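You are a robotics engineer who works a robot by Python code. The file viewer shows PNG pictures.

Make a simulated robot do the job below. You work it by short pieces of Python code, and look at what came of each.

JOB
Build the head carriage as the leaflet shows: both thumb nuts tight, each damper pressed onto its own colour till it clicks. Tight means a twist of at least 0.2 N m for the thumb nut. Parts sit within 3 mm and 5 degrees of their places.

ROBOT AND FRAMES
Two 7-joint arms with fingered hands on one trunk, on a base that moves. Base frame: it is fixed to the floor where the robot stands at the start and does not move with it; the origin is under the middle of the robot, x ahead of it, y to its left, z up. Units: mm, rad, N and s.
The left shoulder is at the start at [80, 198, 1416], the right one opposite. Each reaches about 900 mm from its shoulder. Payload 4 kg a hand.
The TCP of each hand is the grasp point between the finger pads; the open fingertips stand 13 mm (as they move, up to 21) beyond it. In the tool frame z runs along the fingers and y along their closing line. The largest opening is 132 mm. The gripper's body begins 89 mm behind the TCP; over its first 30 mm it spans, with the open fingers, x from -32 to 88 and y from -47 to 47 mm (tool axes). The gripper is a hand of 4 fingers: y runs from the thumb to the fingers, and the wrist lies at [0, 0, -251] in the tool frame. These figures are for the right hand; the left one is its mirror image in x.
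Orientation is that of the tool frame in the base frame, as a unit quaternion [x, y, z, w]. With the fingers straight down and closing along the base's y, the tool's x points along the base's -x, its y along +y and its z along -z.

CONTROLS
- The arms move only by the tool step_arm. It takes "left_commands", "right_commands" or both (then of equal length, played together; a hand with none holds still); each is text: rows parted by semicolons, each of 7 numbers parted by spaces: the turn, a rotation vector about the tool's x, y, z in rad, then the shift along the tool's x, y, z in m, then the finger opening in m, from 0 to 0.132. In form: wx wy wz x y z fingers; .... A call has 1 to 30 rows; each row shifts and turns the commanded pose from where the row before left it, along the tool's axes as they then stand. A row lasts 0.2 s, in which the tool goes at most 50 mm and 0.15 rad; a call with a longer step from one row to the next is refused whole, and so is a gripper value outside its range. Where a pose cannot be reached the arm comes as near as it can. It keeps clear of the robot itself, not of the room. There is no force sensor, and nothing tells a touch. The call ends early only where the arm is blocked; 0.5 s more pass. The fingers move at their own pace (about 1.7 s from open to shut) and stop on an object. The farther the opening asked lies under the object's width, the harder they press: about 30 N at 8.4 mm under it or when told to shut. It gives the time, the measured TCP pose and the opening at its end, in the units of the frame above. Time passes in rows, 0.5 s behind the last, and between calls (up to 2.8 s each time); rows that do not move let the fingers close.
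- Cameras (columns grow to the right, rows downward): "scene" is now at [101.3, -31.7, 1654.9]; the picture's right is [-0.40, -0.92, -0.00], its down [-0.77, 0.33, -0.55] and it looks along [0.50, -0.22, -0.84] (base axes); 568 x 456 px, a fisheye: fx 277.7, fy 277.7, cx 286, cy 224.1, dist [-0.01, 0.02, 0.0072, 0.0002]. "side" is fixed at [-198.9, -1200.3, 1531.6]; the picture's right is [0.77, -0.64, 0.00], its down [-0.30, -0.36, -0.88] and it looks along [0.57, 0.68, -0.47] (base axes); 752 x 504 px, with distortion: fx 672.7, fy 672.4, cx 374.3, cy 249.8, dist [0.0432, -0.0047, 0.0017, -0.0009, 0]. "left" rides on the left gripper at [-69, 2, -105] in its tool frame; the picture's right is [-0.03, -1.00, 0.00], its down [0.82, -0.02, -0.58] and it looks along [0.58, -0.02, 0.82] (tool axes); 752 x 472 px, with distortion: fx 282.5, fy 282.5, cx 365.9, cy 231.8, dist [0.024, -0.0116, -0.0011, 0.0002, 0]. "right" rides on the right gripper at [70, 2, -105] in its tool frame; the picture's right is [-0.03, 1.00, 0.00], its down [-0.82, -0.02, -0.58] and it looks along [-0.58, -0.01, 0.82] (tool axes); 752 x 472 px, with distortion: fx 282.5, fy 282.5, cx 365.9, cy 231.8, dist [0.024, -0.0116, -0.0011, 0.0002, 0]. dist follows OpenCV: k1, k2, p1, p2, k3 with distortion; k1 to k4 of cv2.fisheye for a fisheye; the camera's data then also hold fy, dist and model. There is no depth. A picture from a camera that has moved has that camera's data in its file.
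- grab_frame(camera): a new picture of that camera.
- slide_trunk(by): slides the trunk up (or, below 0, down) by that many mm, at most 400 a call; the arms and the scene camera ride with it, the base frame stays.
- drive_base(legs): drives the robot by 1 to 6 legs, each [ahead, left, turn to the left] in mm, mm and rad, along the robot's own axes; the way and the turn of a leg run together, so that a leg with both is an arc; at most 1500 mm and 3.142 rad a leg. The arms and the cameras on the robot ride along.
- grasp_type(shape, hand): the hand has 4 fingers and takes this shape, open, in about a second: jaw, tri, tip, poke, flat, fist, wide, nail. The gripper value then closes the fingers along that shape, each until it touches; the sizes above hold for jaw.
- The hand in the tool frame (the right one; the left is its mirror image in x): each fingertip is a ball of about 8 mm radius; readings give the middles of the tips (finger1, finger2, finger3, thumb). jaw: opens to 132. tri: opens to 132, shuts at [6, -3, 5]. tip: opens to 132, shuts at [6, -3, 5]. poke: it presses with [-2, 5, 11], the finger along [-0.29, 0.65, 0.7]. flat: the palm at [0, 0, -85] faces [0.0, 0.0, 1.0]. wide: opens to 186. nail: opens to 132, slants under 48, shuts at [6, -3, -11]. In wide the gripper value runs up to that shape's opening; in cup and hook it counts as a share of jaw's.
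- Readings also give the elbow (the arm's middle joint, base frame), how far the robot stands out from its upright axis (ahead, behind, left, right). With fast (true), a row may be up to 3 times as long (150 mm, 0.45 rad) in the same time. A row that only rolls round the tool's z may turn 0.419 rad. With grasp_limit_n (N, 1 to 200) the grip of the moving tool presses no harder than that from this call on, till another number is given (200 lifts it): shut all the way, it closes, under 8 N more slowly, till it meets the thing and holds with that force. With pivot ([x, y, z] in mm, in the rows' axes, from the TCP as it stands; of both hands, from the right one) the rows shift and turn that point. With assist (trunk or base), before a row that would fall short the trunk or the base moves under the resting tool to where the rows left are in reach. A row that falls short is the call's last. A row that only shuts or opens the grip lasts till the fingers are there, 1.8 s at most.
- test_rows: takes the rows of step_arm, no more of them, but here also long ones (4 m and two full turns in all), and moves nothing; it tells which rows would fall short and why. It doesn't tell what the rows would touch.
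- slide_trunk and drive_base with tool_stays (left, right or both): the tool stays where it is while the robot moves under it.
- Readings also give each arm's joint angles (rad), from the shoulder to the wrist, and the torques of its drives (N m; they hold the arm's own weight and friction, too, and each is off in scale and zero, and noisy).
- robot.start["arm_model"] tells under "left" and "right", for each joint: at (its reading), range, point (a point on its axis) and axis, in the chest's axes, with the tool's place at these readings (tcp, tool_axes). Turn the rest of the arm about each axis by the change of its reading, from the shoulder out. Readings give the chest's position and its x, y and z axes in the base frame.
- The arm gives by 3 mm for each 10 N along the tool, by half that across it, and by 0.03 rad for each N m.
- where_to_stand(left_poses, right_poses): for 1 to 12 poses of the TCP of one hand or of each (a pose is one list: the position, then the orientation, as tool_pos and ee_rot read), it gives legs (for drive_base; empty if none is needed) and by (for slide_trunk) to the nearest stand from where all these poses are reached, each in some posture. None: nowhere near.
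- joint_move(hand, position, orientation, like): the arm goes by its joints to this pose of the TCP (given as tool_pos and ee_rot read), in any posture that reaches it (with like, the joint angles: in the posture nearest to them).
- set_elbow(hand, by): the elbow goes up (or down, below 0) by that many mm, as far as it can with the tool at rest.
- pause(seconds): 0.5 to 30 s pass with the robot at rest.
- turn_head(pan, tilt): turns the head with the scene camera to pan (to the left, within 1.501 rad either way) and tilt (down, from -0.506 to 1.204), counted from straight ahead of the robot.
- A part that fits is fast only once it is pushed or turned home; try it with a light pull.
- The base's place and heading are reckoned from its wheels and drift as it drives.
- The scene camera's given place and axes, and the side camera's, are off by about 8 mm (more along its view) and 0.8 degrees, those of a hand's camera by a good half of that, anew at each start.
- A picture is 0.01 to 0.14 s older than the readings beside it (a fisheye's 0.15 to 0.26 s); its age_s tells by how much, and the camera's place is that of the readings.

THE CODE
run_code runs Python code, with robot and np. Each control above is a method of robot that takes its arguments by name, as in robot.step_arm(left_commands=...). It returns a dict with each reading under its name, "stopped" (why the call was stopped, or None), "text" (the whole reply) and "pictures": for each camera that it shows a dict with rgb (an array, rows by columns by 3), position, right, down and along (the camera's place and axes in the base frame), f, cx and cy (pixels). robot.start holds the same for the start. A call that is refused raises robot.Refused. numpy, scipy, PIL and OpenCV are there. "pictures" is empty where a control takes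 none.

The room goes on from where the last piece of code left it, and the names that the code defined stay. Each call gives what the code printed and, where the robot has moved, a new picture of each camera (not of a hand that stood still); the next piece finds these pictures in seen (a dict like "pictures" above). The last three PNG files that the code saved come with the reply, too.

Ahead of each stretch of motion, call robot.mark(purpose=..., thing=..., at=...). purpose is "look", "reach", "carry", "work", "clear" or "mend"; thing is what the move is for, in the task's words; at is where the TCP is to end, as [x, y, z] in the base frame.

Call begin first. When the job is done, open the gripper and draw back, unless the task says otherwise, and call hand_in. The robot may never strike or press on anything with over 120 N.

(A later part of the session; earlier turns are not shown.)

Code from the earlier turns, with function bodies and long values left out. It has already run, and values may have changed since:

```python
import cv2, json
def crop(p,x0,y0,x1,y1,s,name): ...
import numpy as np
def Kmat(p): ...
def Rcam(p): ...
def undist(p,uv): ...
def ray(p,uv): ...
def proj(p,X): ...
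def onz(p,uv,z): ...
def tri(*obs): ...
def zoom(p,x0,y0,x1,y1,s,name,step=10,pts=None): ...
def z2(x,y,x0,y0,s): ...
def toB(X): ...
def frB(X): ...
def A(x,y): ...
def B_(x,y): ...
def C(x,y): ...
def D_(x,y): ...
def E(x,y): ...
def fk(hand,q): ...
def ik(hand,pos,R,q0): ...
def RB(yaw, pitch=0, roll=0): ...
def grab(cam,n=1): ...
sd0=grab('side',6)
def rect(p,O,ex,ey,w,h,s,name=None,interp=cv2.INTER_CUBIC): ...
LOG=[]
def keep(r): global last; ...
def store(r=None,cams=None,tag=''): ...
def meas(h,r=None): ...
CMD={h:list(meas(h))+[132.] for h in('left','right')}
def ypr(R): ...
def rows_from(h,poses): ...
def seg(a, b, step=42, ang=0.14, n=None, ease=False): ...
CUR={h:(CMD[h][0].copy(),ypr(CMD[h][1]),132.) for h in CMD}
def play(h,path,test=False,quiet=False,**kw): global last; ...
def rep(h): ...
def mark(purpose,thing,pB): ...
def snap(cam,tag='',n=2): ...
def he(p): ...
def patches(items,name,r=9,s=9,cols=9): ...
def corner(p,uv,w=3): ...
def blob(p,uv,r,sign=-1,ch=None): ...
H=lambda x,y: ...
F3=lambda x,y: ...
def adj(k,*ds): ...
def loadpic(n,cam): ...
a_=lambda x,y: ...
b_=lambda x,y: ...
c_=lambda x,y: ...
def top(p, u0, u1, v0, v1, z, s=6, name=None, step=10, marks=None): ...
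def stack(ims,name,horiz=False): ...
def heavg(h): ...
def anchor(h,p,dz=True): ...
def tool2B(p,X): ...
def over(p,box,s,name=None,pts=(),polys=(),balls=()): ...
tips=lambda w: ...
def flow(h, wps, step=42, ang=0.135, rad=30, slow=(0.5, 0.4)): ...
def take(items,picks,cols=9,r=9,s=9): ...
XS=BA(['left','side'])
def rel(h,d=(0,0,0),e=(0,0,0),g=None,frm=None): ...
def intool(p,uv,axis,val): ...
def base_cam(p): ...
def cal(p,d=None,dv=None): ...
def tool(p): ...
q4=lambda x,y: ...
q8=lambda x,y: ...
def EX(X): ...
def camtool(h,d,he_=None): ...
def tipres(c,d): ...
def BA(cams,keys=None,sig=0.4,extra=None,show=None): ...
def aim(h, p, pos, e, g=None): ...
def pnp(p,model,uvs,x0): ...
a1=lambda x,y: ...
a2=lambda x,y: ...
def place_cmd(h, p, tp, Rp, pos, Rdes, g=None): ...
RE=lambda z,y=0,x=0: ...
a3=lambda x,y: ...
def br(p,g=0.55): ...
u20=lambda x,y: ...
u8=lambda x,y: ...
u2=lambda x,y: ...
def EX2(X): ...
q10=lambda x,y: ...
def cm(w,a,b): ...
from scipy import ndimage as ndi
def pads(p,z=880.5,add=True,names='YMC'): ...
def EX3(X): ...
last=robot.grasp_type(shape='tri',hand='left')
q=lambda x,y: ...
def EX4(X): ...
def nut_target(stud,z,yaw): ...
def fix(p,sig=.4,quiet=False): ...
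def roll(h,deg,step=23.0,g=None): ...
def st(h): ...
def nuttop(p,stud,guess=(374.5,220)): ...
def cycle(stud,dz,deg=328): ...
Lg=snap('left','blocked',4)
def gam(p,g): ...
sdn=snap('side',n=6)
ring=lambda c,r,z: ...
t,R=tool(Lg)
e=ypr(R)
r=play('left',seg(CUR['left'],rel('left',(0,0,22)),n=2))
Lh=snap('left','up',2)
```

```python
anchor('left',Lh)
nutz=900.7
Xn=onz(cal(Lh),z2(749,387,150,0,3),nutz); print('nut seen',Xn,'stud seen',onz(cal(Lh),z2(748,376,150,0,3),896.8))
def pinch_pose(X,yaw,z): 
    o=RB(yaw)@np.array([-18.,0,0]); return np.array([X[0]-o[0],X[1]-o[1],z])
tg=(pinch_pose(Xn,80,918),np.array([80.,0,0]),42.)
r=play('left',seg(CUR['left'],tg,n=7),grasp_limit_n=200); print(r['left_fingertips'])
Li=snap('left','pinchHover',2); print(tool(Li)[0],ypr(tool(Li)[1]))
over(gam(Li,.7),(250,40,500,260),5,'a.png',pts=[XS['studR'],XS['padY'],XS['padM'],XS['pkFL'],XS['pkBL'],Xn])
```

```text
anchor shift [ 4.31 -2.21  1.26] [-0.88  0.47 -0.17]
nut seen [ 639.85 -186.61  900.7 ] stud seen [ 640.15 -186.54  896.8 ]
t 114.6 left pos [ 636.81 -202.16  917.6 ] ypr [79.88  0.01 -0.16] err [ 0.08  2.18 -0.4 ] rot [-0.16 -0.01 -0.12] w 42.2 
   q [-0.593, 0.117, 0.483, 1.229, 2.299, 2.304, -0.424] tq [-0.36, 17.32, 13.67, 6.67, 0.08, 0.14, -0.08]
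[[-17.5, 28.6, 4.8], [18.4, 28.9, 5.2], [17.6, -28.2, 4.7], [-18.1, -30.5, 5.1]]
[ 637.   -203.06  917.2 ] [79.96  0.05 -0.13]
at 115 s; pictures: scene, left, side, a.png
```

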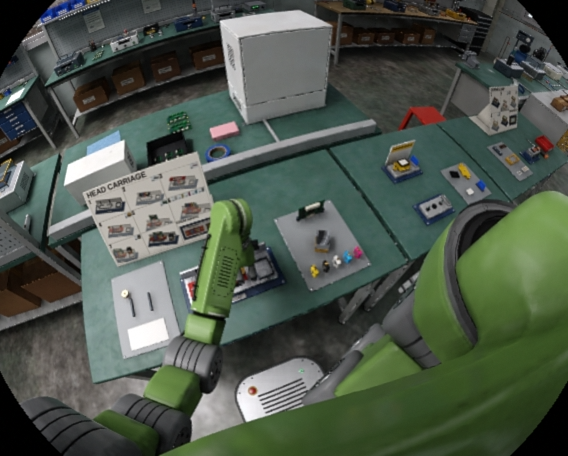

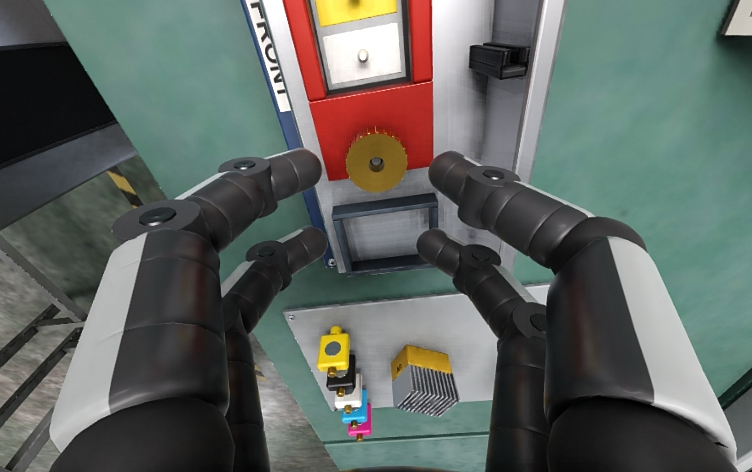

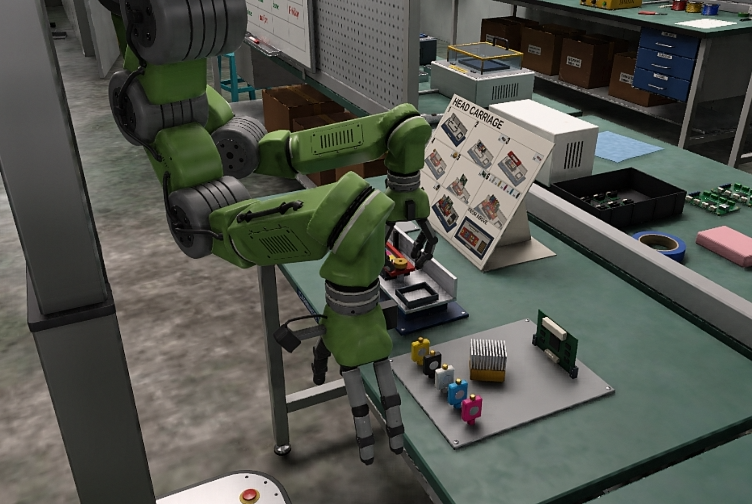

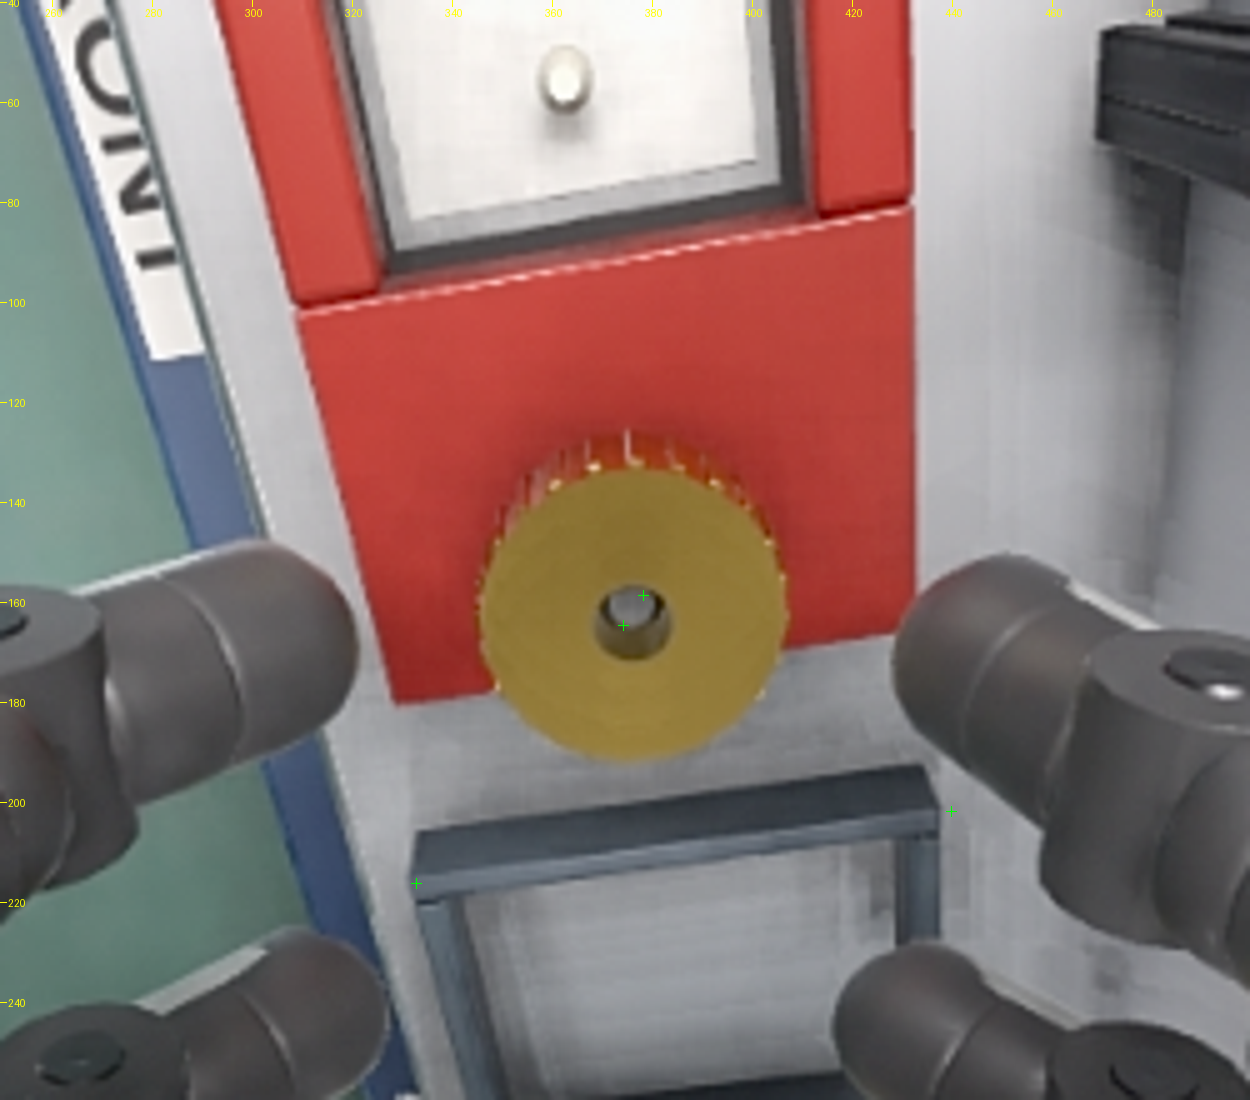

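```python
Xn=onz(cal(Li),z2(632,622,250,40,5),nutz); print(Xn,onz(cal(Li),z2(631,607,250,40,5),896.8))
tg=aim('left',Li,pinch_pose(Xn,80,902.7),(80,0,0))
r=play('left',seg(CUR['left'],tg,n=3,ease=True)+[(tg[0],tg[1],16.)],quiet=True); st('left')
Lj=snap('left','pinch',2); print(tool(Lj)[0],ypr(tool(Lj)[1]))
def turn_pinch(deg,n=None):
    c=CUR['left']; piv=c[0]+RB(*c[1])@np.array([-18.,0,0]); n=n or int(np.ceil(abs(deg)/7.5)); path=[]
    for k in range(1,n+1):
        e=c[1]+[deg*k/n,0,0]; path.append((piv-RB(*e)@np.array([-18.,0,0]),e,c[2]))
    return path
mark('work','thumb nut',tg[0])
r=play('left',turn_pinch(-7,2),quiet=True); st('left')
Lk=snap('left','pinch7',2)
stack([over(gam(p,.6),(320,125,430,215),7) for p in(Lj,Lk)],'a.png',True)
```

```text
[ 640.59 -186.45  900.7 ] [ 640.59 -186.66  896.8 ]
t 116.8 pos [ 636.56 -204.71  902.3 ] dz -1.2 yawerr -0.00 j7 -0.377 tq [-0.56, 17.41, 14.28, 7.53, 0.12, 0.39, -0.16] w 21.1 
   tips [[-18.3, 17.4, 4.2], [18.5, 4.1, 0.8], [18.4, -4.6, -0.1], [-18.9, -16.4, 4.0]]
[ 637.4  -204.9   902.29] [80.05  0.04 -0.12]
t 118.5 pos [ 635.59 -204.97  902.3 ] dz -1.2 yawerr -0.04 j7 -0.497 tq [0.42, 15.9, 13.25, 6.93, -0.14, 0.0, -0.11] w 19.2 
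   tips [[-18.3, 17.4, 4.2], [18.5, 5.8, 1.7], [18.1, -6.0, 2.1], [-18.8, -18.2, 5.0]]
at 118 s; pictures: scene, left, side, a.png
```

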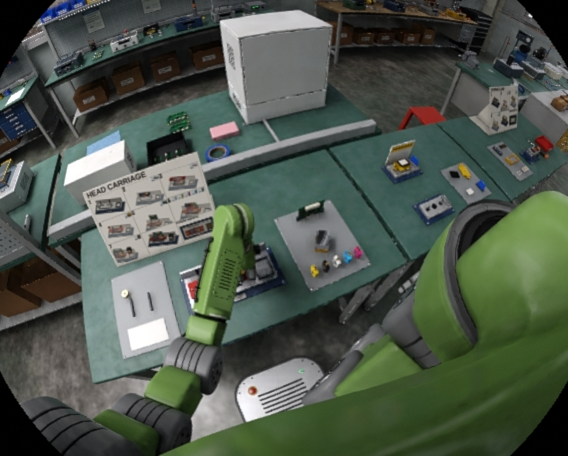

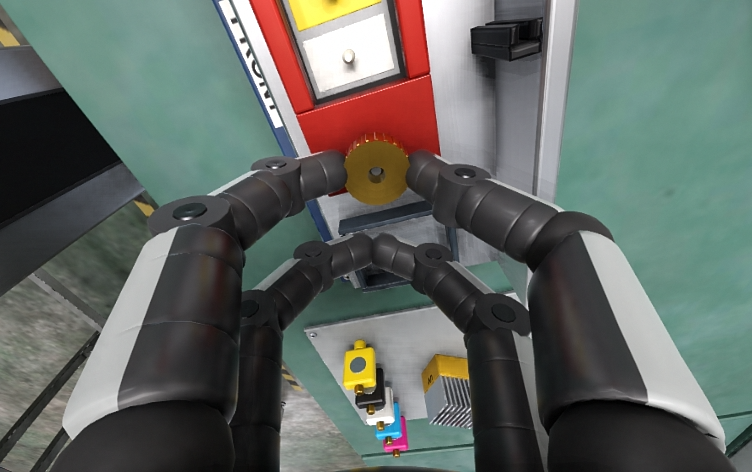

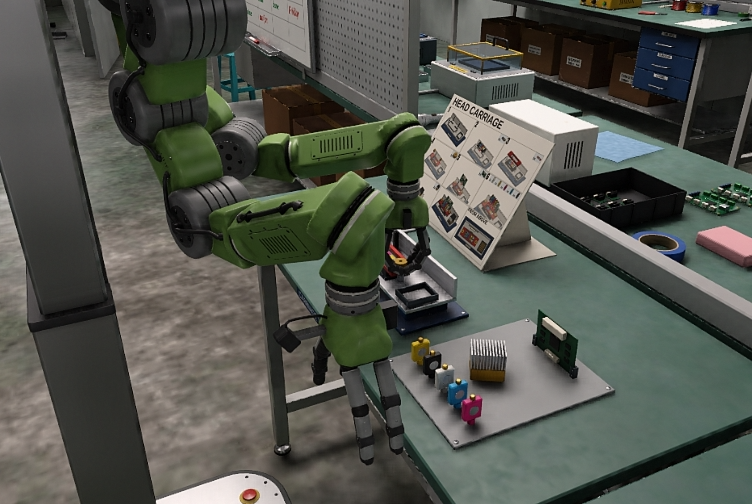

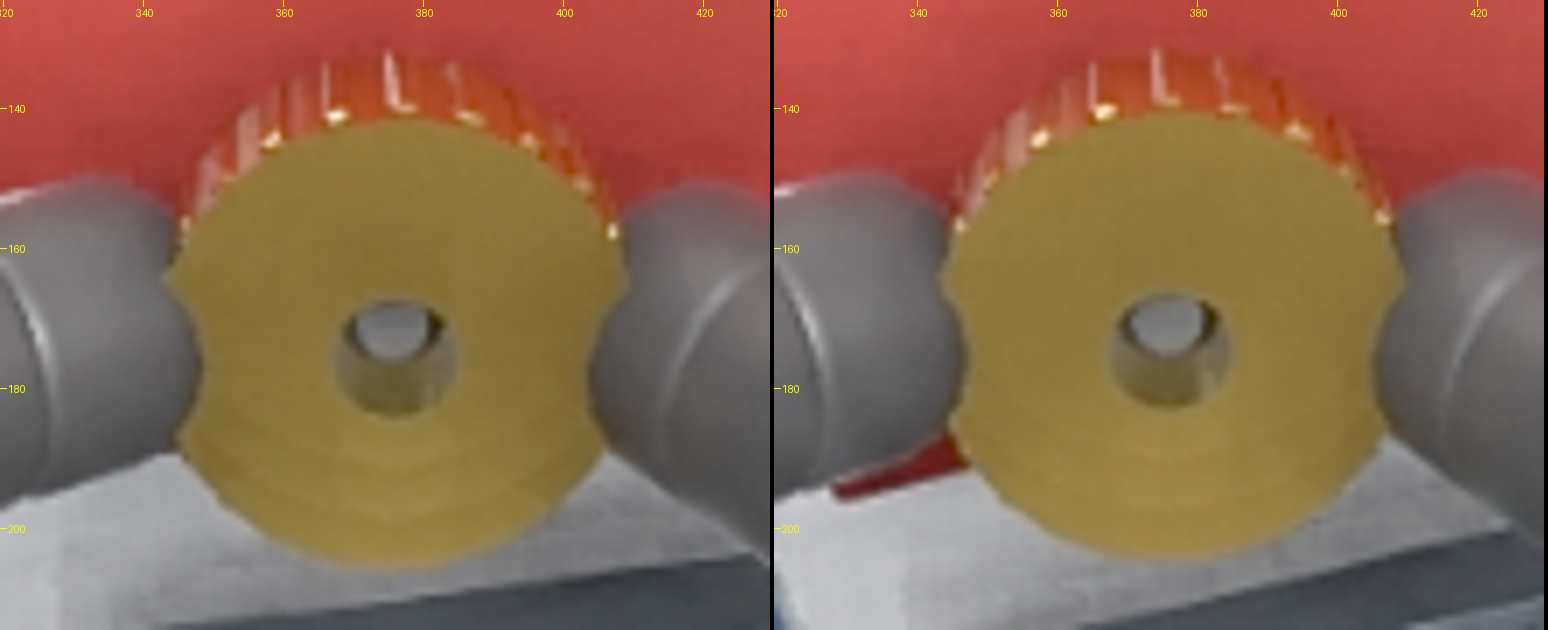

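```python
ims=[]
for d in(-32,-32,-32):
    r=play('left',turn_pinch(d,4),quiet=True); st('left'); p=snap('left','pinchturn',2); ims.append(over(gam(p,.6),(325,125,430,215),5))
    if r['stopped'] or last['left_joint torques'][6]<-0.3: break
stack(ims,'a.png',True)
```

```text
t 119.8 pos [ 626.53 -198.18  903.  ] dz -0.5 yawerr -0.08 j7 -1.061 tq [1.21, 15.43, 13.62, 7.04, -0.4, -0.26, -0.18] w 19.2 
   tips [[-18.3, 17.4, 4.2], [18.5, 5.8, 1.7], [18.1, -6.0, 2.1], [-18.8, -18.2, 5.0]]
t 121.1 pos [ 624.97 -186.9   903.6 ] dz 0.1 yawerr -0.17 j7 -1.625 tq [-0.94, 12.47, 12.92, 6.57, 0.35, 0.99, -0.21] w 19.2 
   tips [[-18.3, 17.4, 4.2], [18.5, 5.8, 1.7], [18.1, -6.0, 2.1], [-18.8, -19.4, 4.9]]
t 122.4 pos [ 624.62 -178.61  904.2 ] dz 0.6 yawerr 0.46 j7 -2.185 tq [-0.51, 15.76, 14.2, 7.37, 0.05, -0.33, -0.28] w 19.3 
   tips [[-17.7, 17.5, 5.3], [18.5, 5.8, 1.7], [18.1, -6.0, 2.1], [-19.4, -18.1, 4.6]]
at 122 s; pictures: scene, left, side, a.png
```

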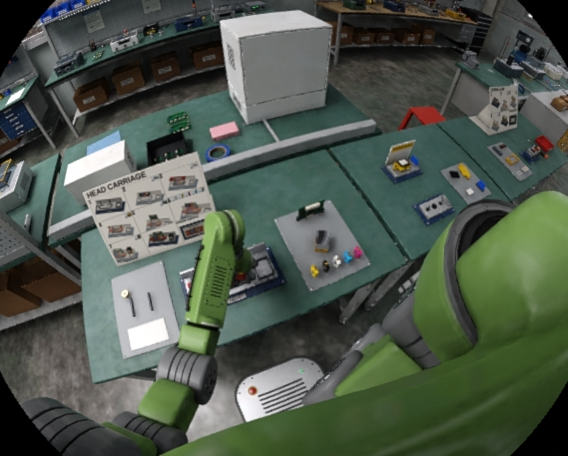

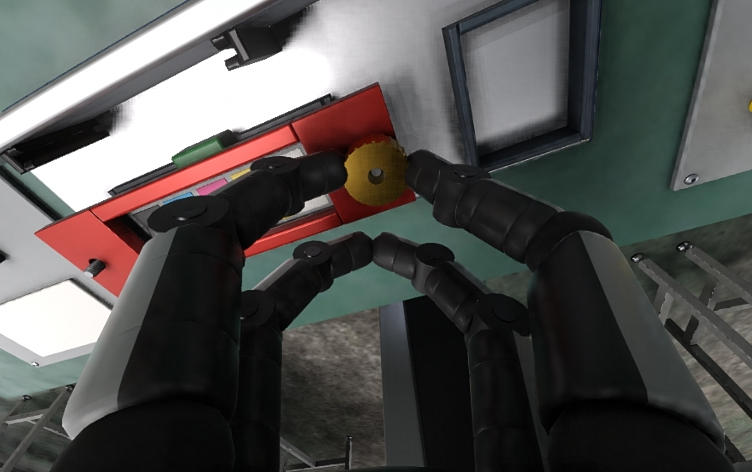

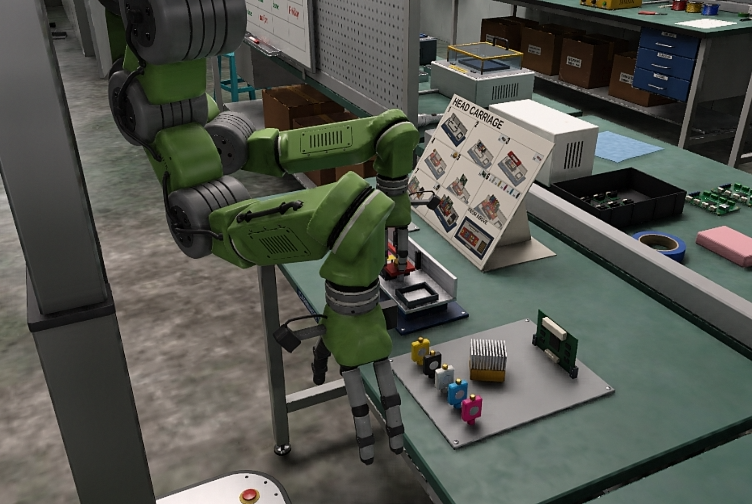

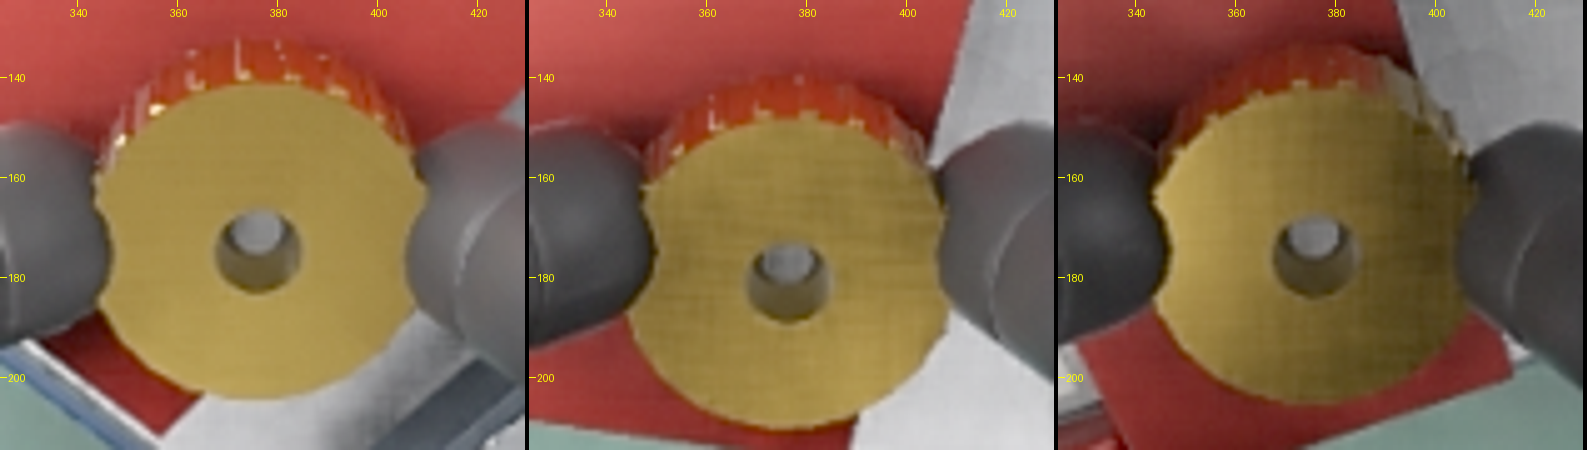

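```python
ims=[over(gam(p,.6),(335,125,420,200),5)]
for d in(-6,-6):
    r=play('left',turn_pinch(d,1),quiet=True); st('left'); p=snap('left','pinchturn',3); ims.append(over(gam(p,.6),(335,125,420,200),5))
    if r['stopped'] or last['left_joint torques'][6]<-0.6: break
stack(ims,'a.png',True)
```

```text
t 123.1 pos [ 627.32 -177.47  904.1 ] dz 0.5 yawerr 0.11 j7 -2.293 tq [-0.02, 11.82, 13.33, 7.07, -0.08, 0.6, -0.15] w 19.0 
   tips [[-18.6, 16.7, 3.6], [18.5, 5.8, 1.7], [18.1, -6.0, 2.1], [-19.4, -18.1, 4.6]]
t 123.8 pos [ 629.33 -177.25  903.4 ] dz -0.2 yawerr 0.11 j7 -2.396 tq [0.58, 10.45, 12.02, 6.5, -0.14, 0.69, -0.25] w 19.1 
   tips [[-18.1, 16.3, 3.5], [18.5, 5.8, 1.7], [18.1, -6.0, 2.1], [-19.4, -18.1, 4.6]]
at 124 s; pictures: scene, left, side, a.png
```

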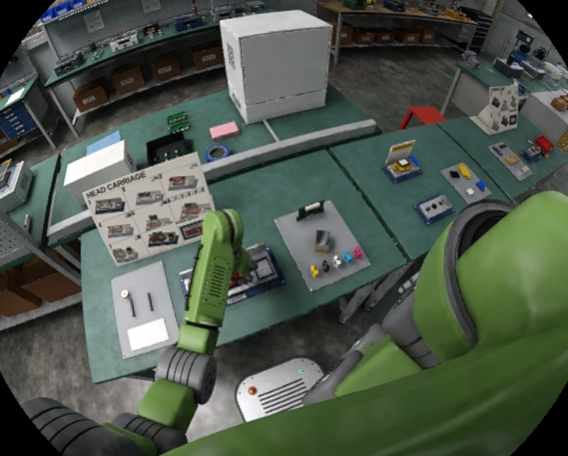

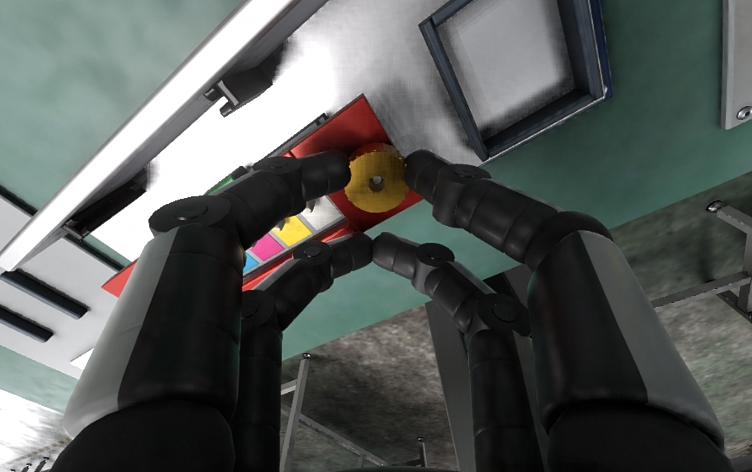

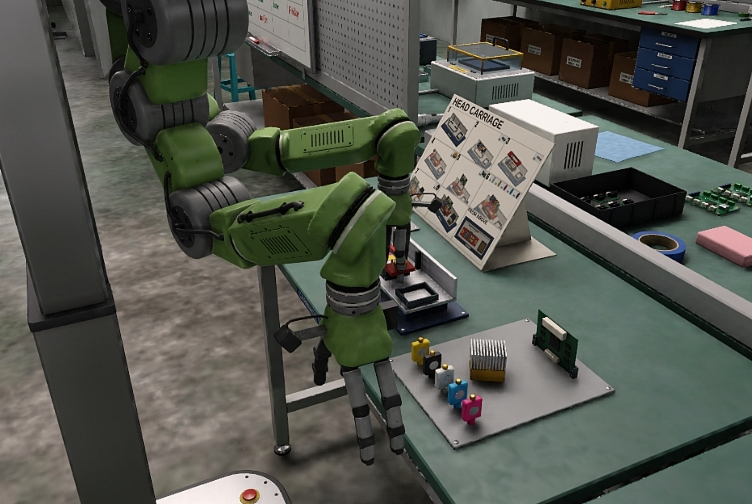

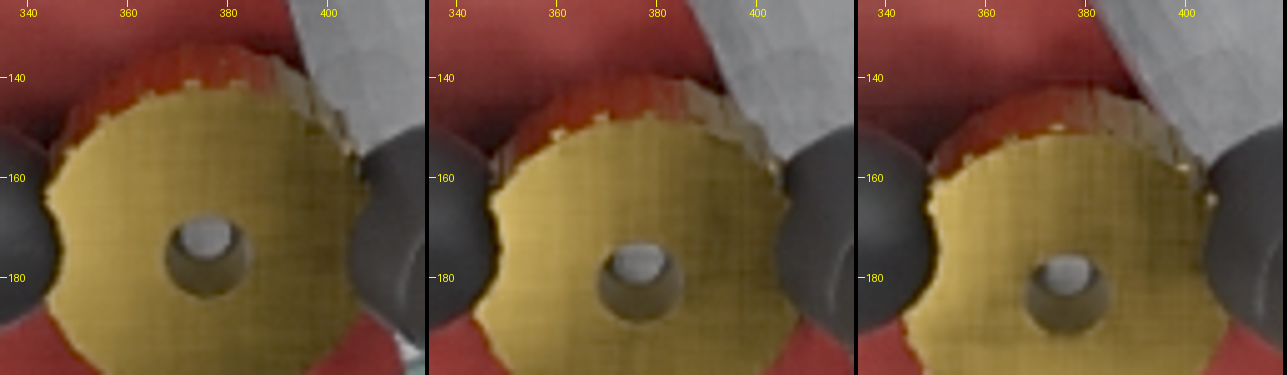

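```python
r=play('left',[rel('left',g=38.)]*2,quiet=True); st('left')
Lm=snap('left','open',2)
def nut_center(p,z):
    # centre of the nut's top face, from its bore
    return onz(cal(p),blob(gam(p,1),tuple(proj(cal(p),[Xn[0],Xn[1],z])[0]),13,ch=[1,1,-1.6]),z)
c=CUR['left']; print(c[0]+RB(*c[1])@np.array([-18.,0,0]),Xn,tool2B(Lm,[-18,0,0]),nut_center(Lm,nutz))
over(gam(Lm,.6),(300,110,450,240),6,'a.png',pts=[nut_center(Lm,nutz),Xn])
```

```text
t 125.4 pos [ 625.67 -175.95  904.2 ] dz 0.6 yawerr 0.11 j7 -2.398 tq [-0.3, 15.0, 13.85, 7.16, 0.14, 0.08, -0.09] w 37.9 
   tips [[-17.6, 27.2, 5.2], [18.3, 26.5, 5.2], [17.5, -26.4, 3.9], [-19.0, -27.0, 4.5]]
[ 640.3  -187.73  903.54] [ 640.59 -186.45  900.7 ] [ 640.88 -186.18  904.23] [ 639.94 -186.23  900.7 ]
at 125 s; pictures: scene, left, side, a.png
```

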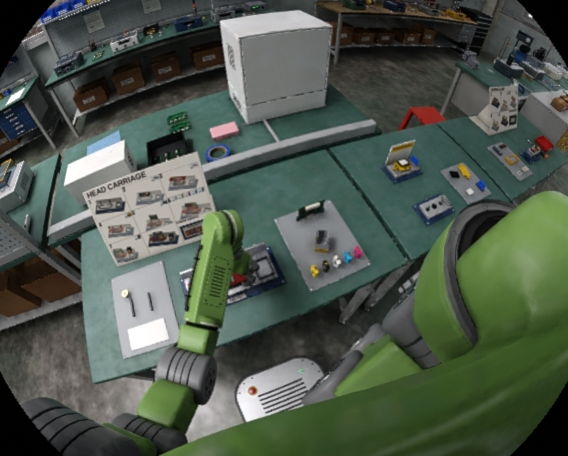

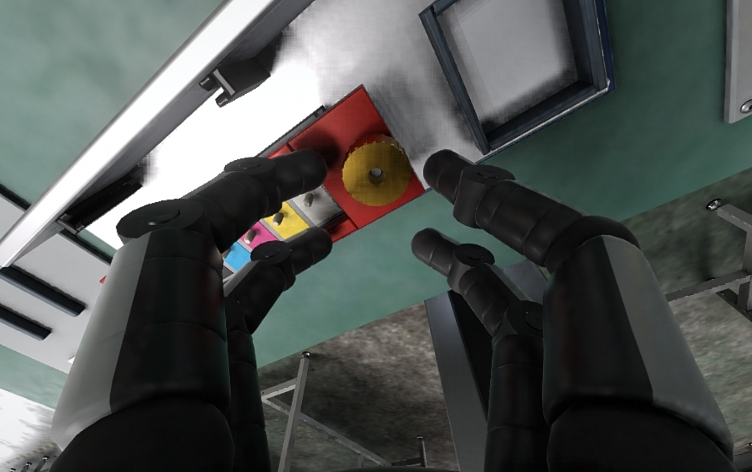

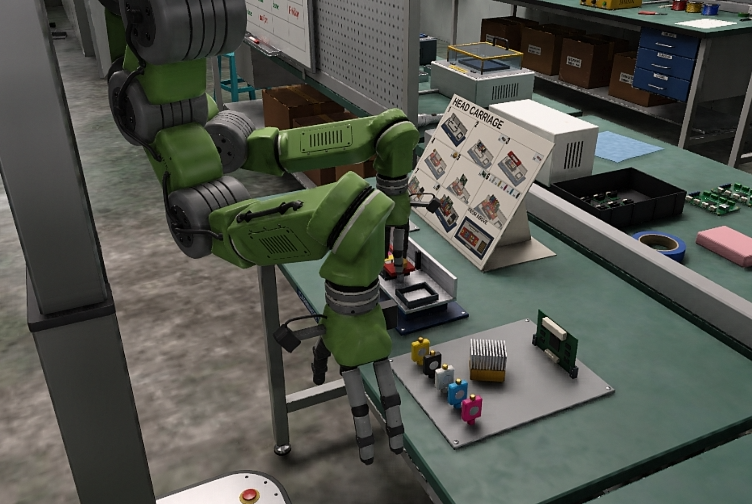

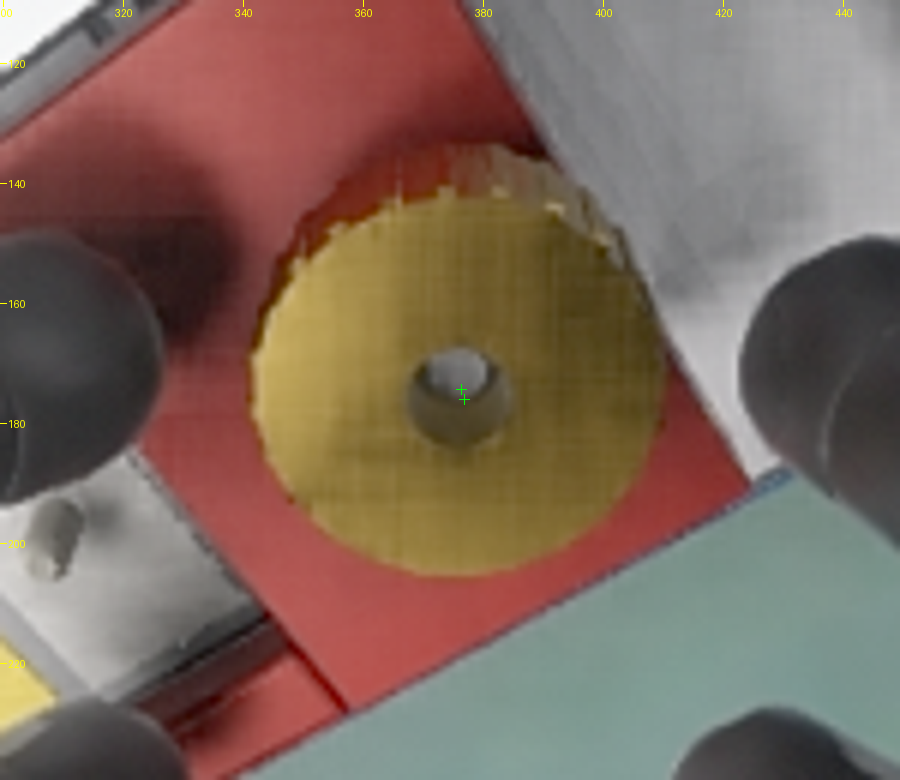

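```python
Xn=nut_center(Lm,nutz); dxy=Xn-tool2B(Lm,[-18,0,0])
path=turn_pinch(45,6); path=[(p+np.array([dxy[0],dxy[1],-1.6])*(i+1)/6,e,g) for i,(p,e,g) in enumerate(path)]
r=play('left',path+[(path[-1][0],path[-1][1],0.)],quiet=True,grasp_limit_n=200); st('left')
p=snap('left','pinchfull',3); ims=[over(gam(p,.6),(335,125,420,200),5)]
for d in(-6,-6):
    r=play('left',turn_pinch(d,1),quiet=True); st('left'); p=snap('left','pinchturn',3); ims.append(over(gam(p,.6),(335,125,420,200),5))
    if r['stopped'] or last['left_joint torques'][6]<-0.5: break
stack(ims,'a.png',True)
```

```text
t 132.5 pos [ 622.28 -188.86  901.5 ] dz -0.4 yawerr -0.48 j7 -1.609 tq [0.33, 16.39, 14.52, 7.75, 0.08, -0.06, 0.11] w 17.2 
   tips [[-17.6, 27.2, 5.2], [18.1, 5.9, 4.1], [19.1, -4.0, 2.6], [-18.2, -17.2, 5.0]]
t 133.4 pos [ 620.56 -187.04  901.6 ] dz -0.4 yawerr -0.23 j7 -1.71 tq [1.17, 16.88, 15.4, 7.91, -0.28, -0.67, -0.17] w 17.5 
   tips [[-18.3, 25.8, 5.2], [18.1, 5.9, 4.1], [19.1, -4.0, 2.6], [-18.5, -17.3, 4.1]]
t 134.3 pos [ 621.18 -185.12  901.  ] dz -1.0 yawerr 0.36 j7 -1.806 tq [0.18, 18.36, 15.03, 8.3, 0.07, -0.97, -0.39] w 17.1 
   tips [[-18.3, 25.8, 5.2], [18.1, 5.9, 4.1], [19.1, -4.0, 2.6], [-19.9, -17.8, 3.8]]
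at 135 s; pictures: scene, left, side, a.png
```

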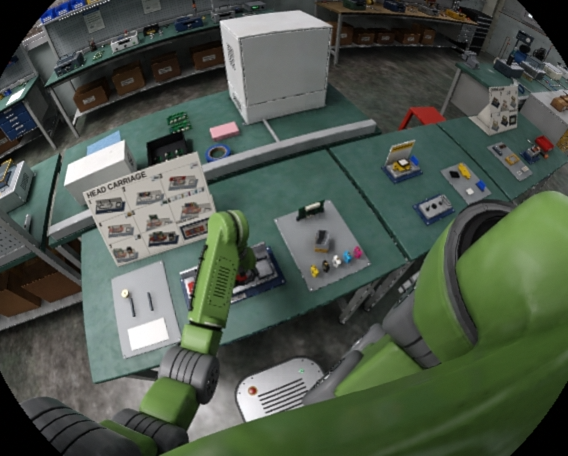

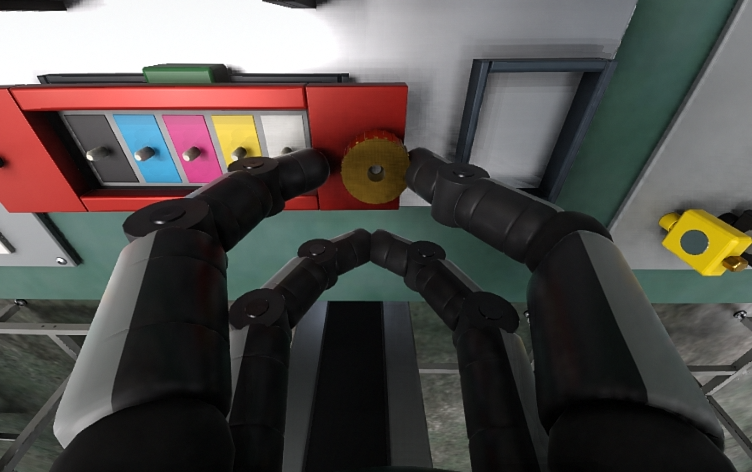

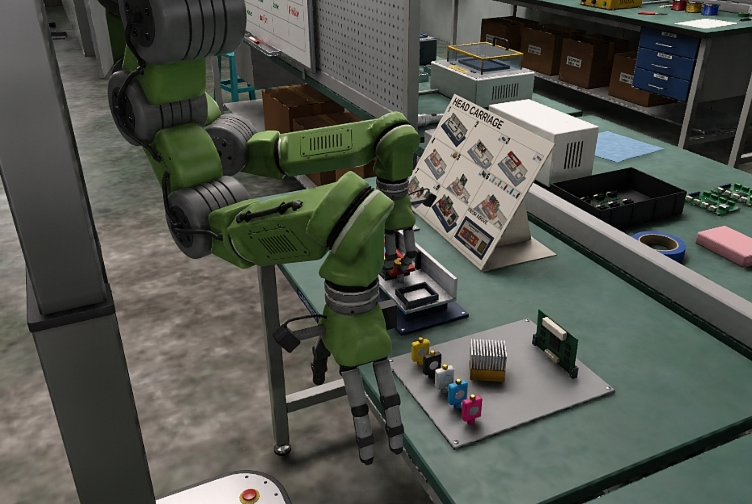

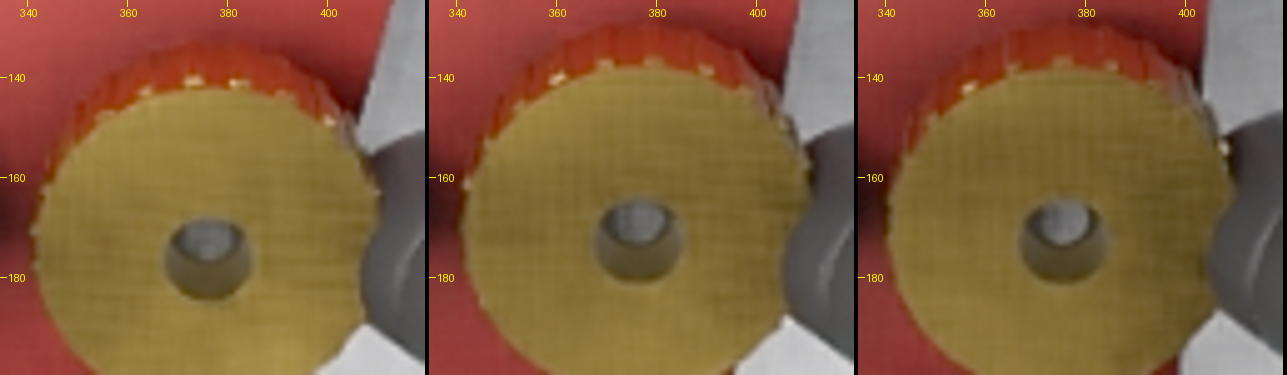

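```python
mark('mend','thumb nut',CUR['left'][0]+[0,0,2.4])
r=play('left',[rel('left',g=38.)],quiet=True)
path=turn_pinch(20,3); path=[(p+np.array([0,0,2.4])*min(1,(i+1)/2),e,g) for i,(p,e,g) in enumerate(path)]
r=play('left',path,quiet=True); st('left')
Lm=snap('left','open',2); print(tool2B(Lm,[-18,0,0]),nut_center(Lm,nutz))
r=play('left',[rel('left',g=0.)],quiet=True); st('left')
p=snap('left','pinchfull',3)
over(gam(p,.6),(280,110,470,280),4,'a.png')
```

```text
t 137.1 pos [ 622.36 -192.25  904.5 ] dz 0.2 yawerr 0.00 j7 -1.461 tq [-0.55, 14.11, 13.76, 7.61, 0.13, -0.04, -0.08] w 37.4 
   tips [[-18.5, 26.5, 4.2], [18.5, 27.6, 5.3], [18.0, -26.6, 5.6], [-18.4, -27.0, 5.2]]
[ 639.9  -187.51  904.22] [ 640.29 -187.19  900.7 ]
t 138.4 pos [ 622.24 -192.18  904.7 ] dz 0.4 yawerr -0.23 j7 -1.464 tq [-0.37, 14.91, 13.07, 7.14, 0.05, 0.07, -0.11] w 16.6 
   tips [[-17.9, 20.4, 6.7], [18.0, 9.4, 4.6], [17.8, -13.4, 5.5], [-17.8, -19.7, 6.9]]
at 138 s; pictures: scene, left, side, a.png
```

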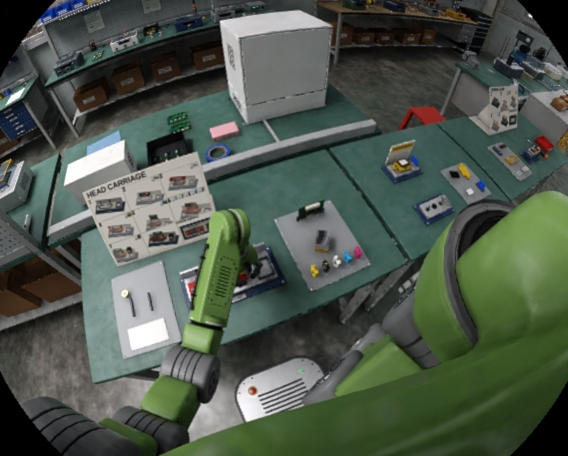

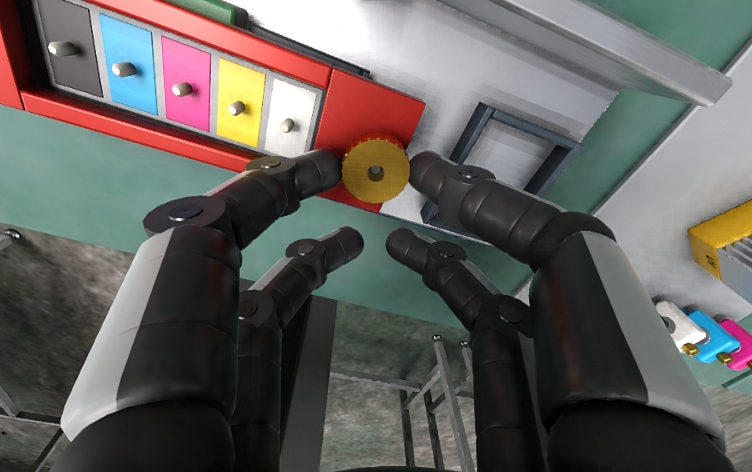

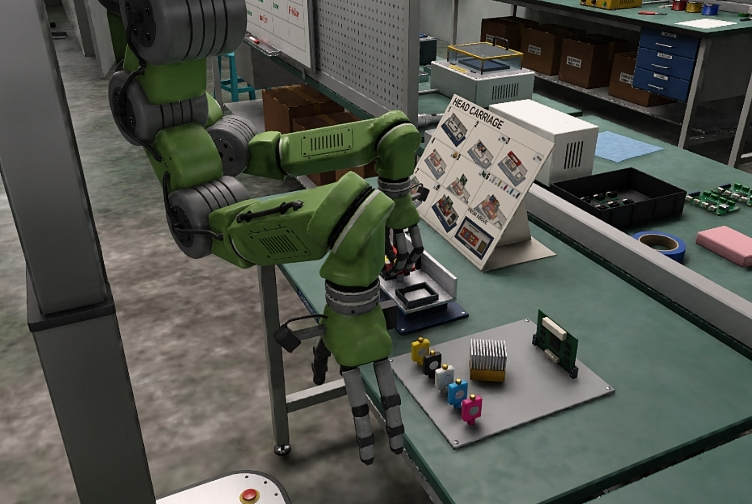

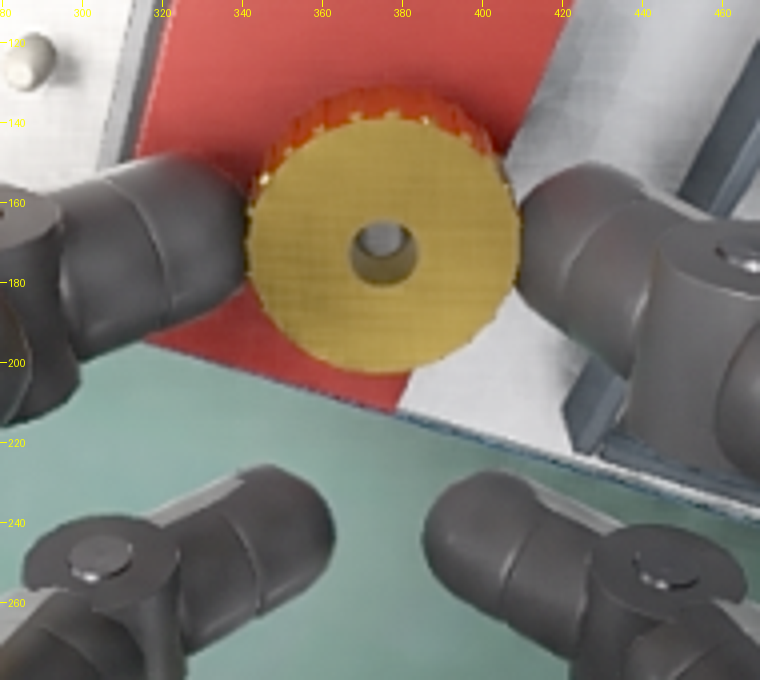

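```python
mark('work','thumb nut',CUR['left'][0])
r=play('left',[rel('left')]*2,quiet=True); st('left')
p=snap('left','pinchfull',3); ims=[over(gam(p,.6),(335,125,420,200),5)]
for d in(-6,-6):
    r=play('left',turn_pinch(d,1),quiet=True); st('left'); p=snap('left','pinchturn',3); ims.append(over(gam(p,.6),(335,125,420,200),5))
    if r['stopped'] or last['left_joint torques'][6]<-0.5: break
stack(ims,'a.png',True)
```

```text
t 139.3 pos [ 622.2 -192.4  902. ] dz -2.3 yawerr -0.23 j7 -1.463 tq [1.2, 17.33, 15.18, 7.8, -0.47, -0.53, -0.06] w 13.7 
   tips [[-17.6, 16.8, 3.7], [18.5, 3.5, 3.7], [17.6, -5.4, 3.0], [-17.8, -16.7, 4.7]]
t 140.2 pos [ 619.86 -190.64  902.4 ] dz -1.9 yawerr 0.04 j7 -1.569 tq [3.11, 18.21, 14.88, 8.27, -0.69, -1.25, -0.14] w 13.8 
   tips [[-17.6, 16.8, 3.7], [18.5, 3.5, 3.7], [17.6, -5.4, 3.0], [-17.9, -15.9, 4.8]]
t 140.8 pos [ 619.08 -188.47  902.8 ] dz -1.6 yawerr 0.19 j7 -1.677 tq [2.1, 17.64, 16.0, 8.71, -1.07, -1.48, -0.12] w 13.8 
   tips [[-17.6, 16.8, 3.7], [18.5, 3.5, 3.7], [17.6, -5.4, 3.0], [-17.9, -15.9, 4.8]]
at 141 s; pictures: scene, left, side, a.png
```

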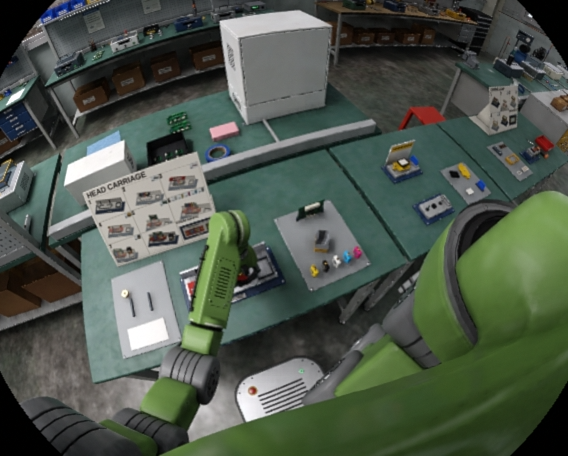

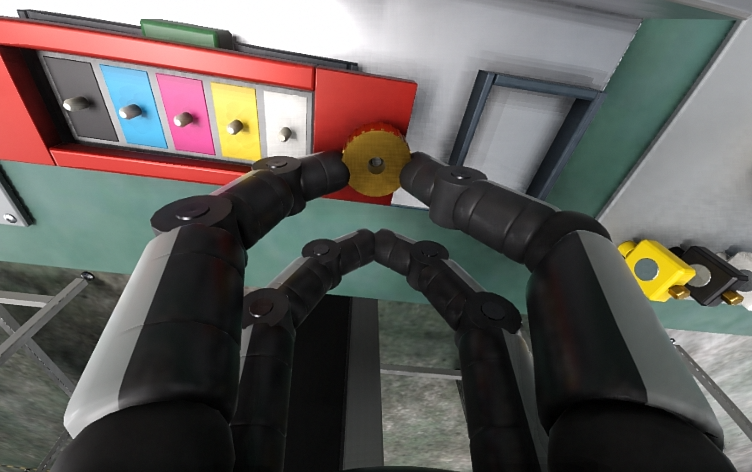

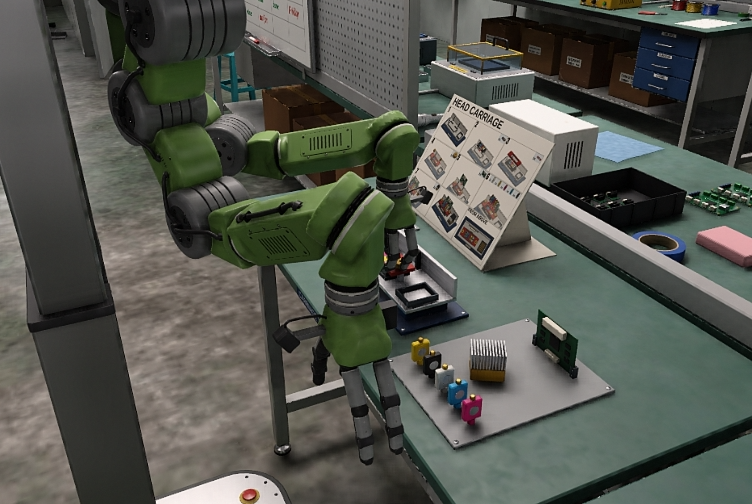

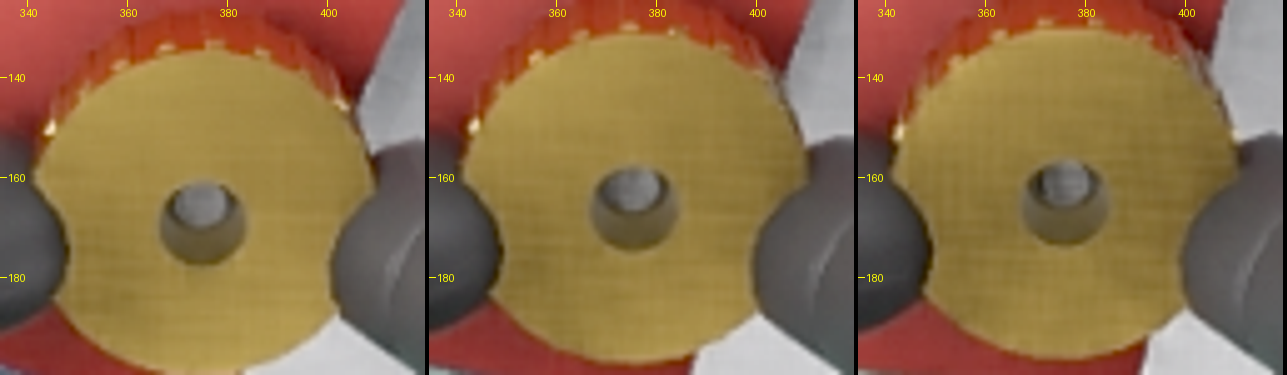

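```python
def ribs(p,X0,z=901.0,show=False):
    c=cal(p); uv=blob(p,tuple(proj(c,[X0[0],X0[1],z])[0]),13,ch=[1,1,-1.6]); X=onz(c,uv,z)
    a0=np.arctan2(*(c['position']-X)[1::-1]); an=a0+np.radians(np.arange(-52.5,52.5,.5)); rs=np.arange(11,15.01,.1)
    Pn=np.stack([X[0]+rs[:,None]*np.cos(an),X[1]+rs[:,None]*np.sin(an),np.full((len(rs),len(an)),z)],-1).reshape(-1,3)
    U=proj(c,Pn).astype(np.float32); im=cv2.remap(p['rgb'],U[:,0].reshape(len(rs),-1),U[:,1].reshape(len(rs),-1),cv2.INTER_CUBIC).astype(float)
    g=im[...,1]/(im[...,0]+5); g=g-ndi.uniform_filter1d(g,30,axis=1,mode='nearest')
    F=(g*np.hanning(len(an))*np.exp(-24j*an)).sum(1); i=np.argmax(ndi.uniform_filter1d(np.abs(F),5)); f=F[max(0,i-2):i+3].sum()
    return (-np.degrees(np.angle(f))/24)%15,abs(f),rs[i],X,im
for p in LOG:
    if p['cam']=='left' and 'r' in p and p['r']['clock']>105 and p.get('tag')!='stroke6':
        a,m,rr_,X,im=ribs(p,Xn); r_=p['r']; print('%-10s t=%.1f yaw %.1f rib %.1f mag %.1f r %.1f'%(p['tag'],r_['clock'],ypr(tool(p)[1])[0],a,m,rr_),'nut in tool',(X-tool(p)[0])@tool(p)[1],'tq',r_['left_joint torques'])
```

```text
blocked    t=105.4 yaw 33.2 rib 6.3 mag 49.7 r 13.3 nut in tool [-32.63 -14.92  -0.44] tq [0.71, 22.36, 17.73, 9.93, -0.54, -2.72, -0.36]
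blocked    t=105.4 yaw 33.2 rib 6.2 mag 51.6 r 13.3 nut in tool [-32.64 -14.91  -0.44] tq [0.71, 22.36, 17.73, 9.93, -0.54, -2.72, -0.36]
up         t=112.6 yaw 32.3 rib 6.4 mag 48.0 r 13.3 nut in tool [-30.11 -10.15  23.35] tq [-0.7, 14.68, 14.09, 7.2, 0.04, 0.1, -0.16]
pinchHover t=114.6 yaw 80.0 rib 6.4 mag 46.2 r 13.3 nut in tool [-17.12  -0.68  16.16] tq [-0.36, 17.32, 13.67, 6.67, 0.08, 0.14, -0.08]
pinch      t=116.8 yaw 80.0 rib 5.9 mag 48.9 r 13.3 nut in tool [-18.64  -0.17   1.25] tq [-0.56, 17.41, 14.28, 7.53, 0.12, 0.39, -0.16]
pinch7     t=118.5 yaw 73.1 rib 0.6 mag 42.9 r 13.2 nut in tool [-19.05  -0.16   1.28] tq [0.42, 15.9, 13.25, 6.93, -0.14, 0.0, -0.11]
pinchturn  t=119.8 yaw 41.0 rib 3.0 mag 50.6 r 13.2 nut in tool [-18.7   -0.25   1.64] tq [1.21, 15.43, 13.62, 7.04, -0.4, -0.26, -0.18]
pinchturn  t=121.1 yaw 8.9 rib 4.5 mag 46.6 r 13.3 nut in tool [-15.58  -0.48   2.88] tq [-0.94, 12.47, 12.92, 6.57, 0.35, 0.99, -0.21]
pinchturn  t=122.4 yaw -22.5 rib 3.2 mag 37.2 r 13.8 nut in tool [-17.4   -1.06   2.96] tq [-0.51, 15.76, 14.2, 7.37, 0.05, -0.33, -0.28]
pinchturn  t=123.1 yaw -29.0 rib 4.9 mag 26.2 r 13.6 nut in tool [-15.4   -1.61   3.39] tq [-0.02, 11.82, 13.33, 7.07, -0.08, 0.6, -0.15]
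pinchturn  t=123.8 yaw -34.9 rib 3.9 mag 24.9 r 12.9 nut in tool [-15.15  -1.02   2.58] tq [0.58, 10.45, 12.02, 6.5, -0.14, 0.69, -0.25]
open       t=125.4 yaw -34.9 rib 2.5 mag 33.1 r 13.6 nut in tool [-17.41  -0.58   3.23] tq [-0.3, 15.0, 13.85, 7.16, 0.14, 0.08, -0.09]
pinchfull  t=132.5 yaw 9.6 rib 2.0 mag 51.0 r 13.3 nut in tool [-18.58  -0.21   0.52] tq [0.33, 16.39, 14.52, 7.75, 0.08, -0.06, 0.11]
pinchturn  t=133.4 yaw 3.8 rib 1.2 mag 45.1 r 13.2 nut in tool [-20.22  -0.16   0.3 ] tq [1.17, 16.88, 15.4, 7.91, -0.28, -0.67, -0.17]
pinchturn  t=134.3 yaw -1.6 rib 1.5 mag 40.9 r 13.2 nut in tool [-20.33   0.07  -0.2 ] tq [0.18, 18.36, 15.03, 8.3, 0.07, -0.97, -0.39]
open       t=137.1 yaw 18.0 rib 1.7 mag 45.0 r 13.3 nut in tool [-18.59   0.2    3.23] tq [-0.55, 14.11, 13.76, 7.61, 0.13, -0.04, -0.08]
pinchfull  t=138.4 yaw 17.9 rib 1.4 mag 45.0 r 13.3 nut in tool [-18.65   0.08   3.42] tq [-0.37, 14.91, 13.07, 7.14, 0.05, 0.07, -0.11]
pinchfull  t=139.3 yaw 17.8 rib 1.2 mag 46.0 r 13.2 nut in tool [-21.     0.36   1.21] tq [1.2, 17.33, 15.18, 7.8, -0.47, -0.53, -0.06]
pinchturn  t=140.2 yaw 12.1 rib 1.1 mag 44.8 r 13.2 nut in tool [-21.99   0.18   1.84] tq [3.11, 18.21, 14.88, 8.27, -0.69, -1.25, -0.14]
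pinchturn  t=140.8 yaw 6.2 rib 14.5 mag 41.9 r 13.2 nut in tool [-22.23   0.03   2.33] tq [2.1, 17.64, 16.0, 8.71, -1.07, -1.48, -0.12]
at 141 s; pictures: none, as the robot has not moved
```

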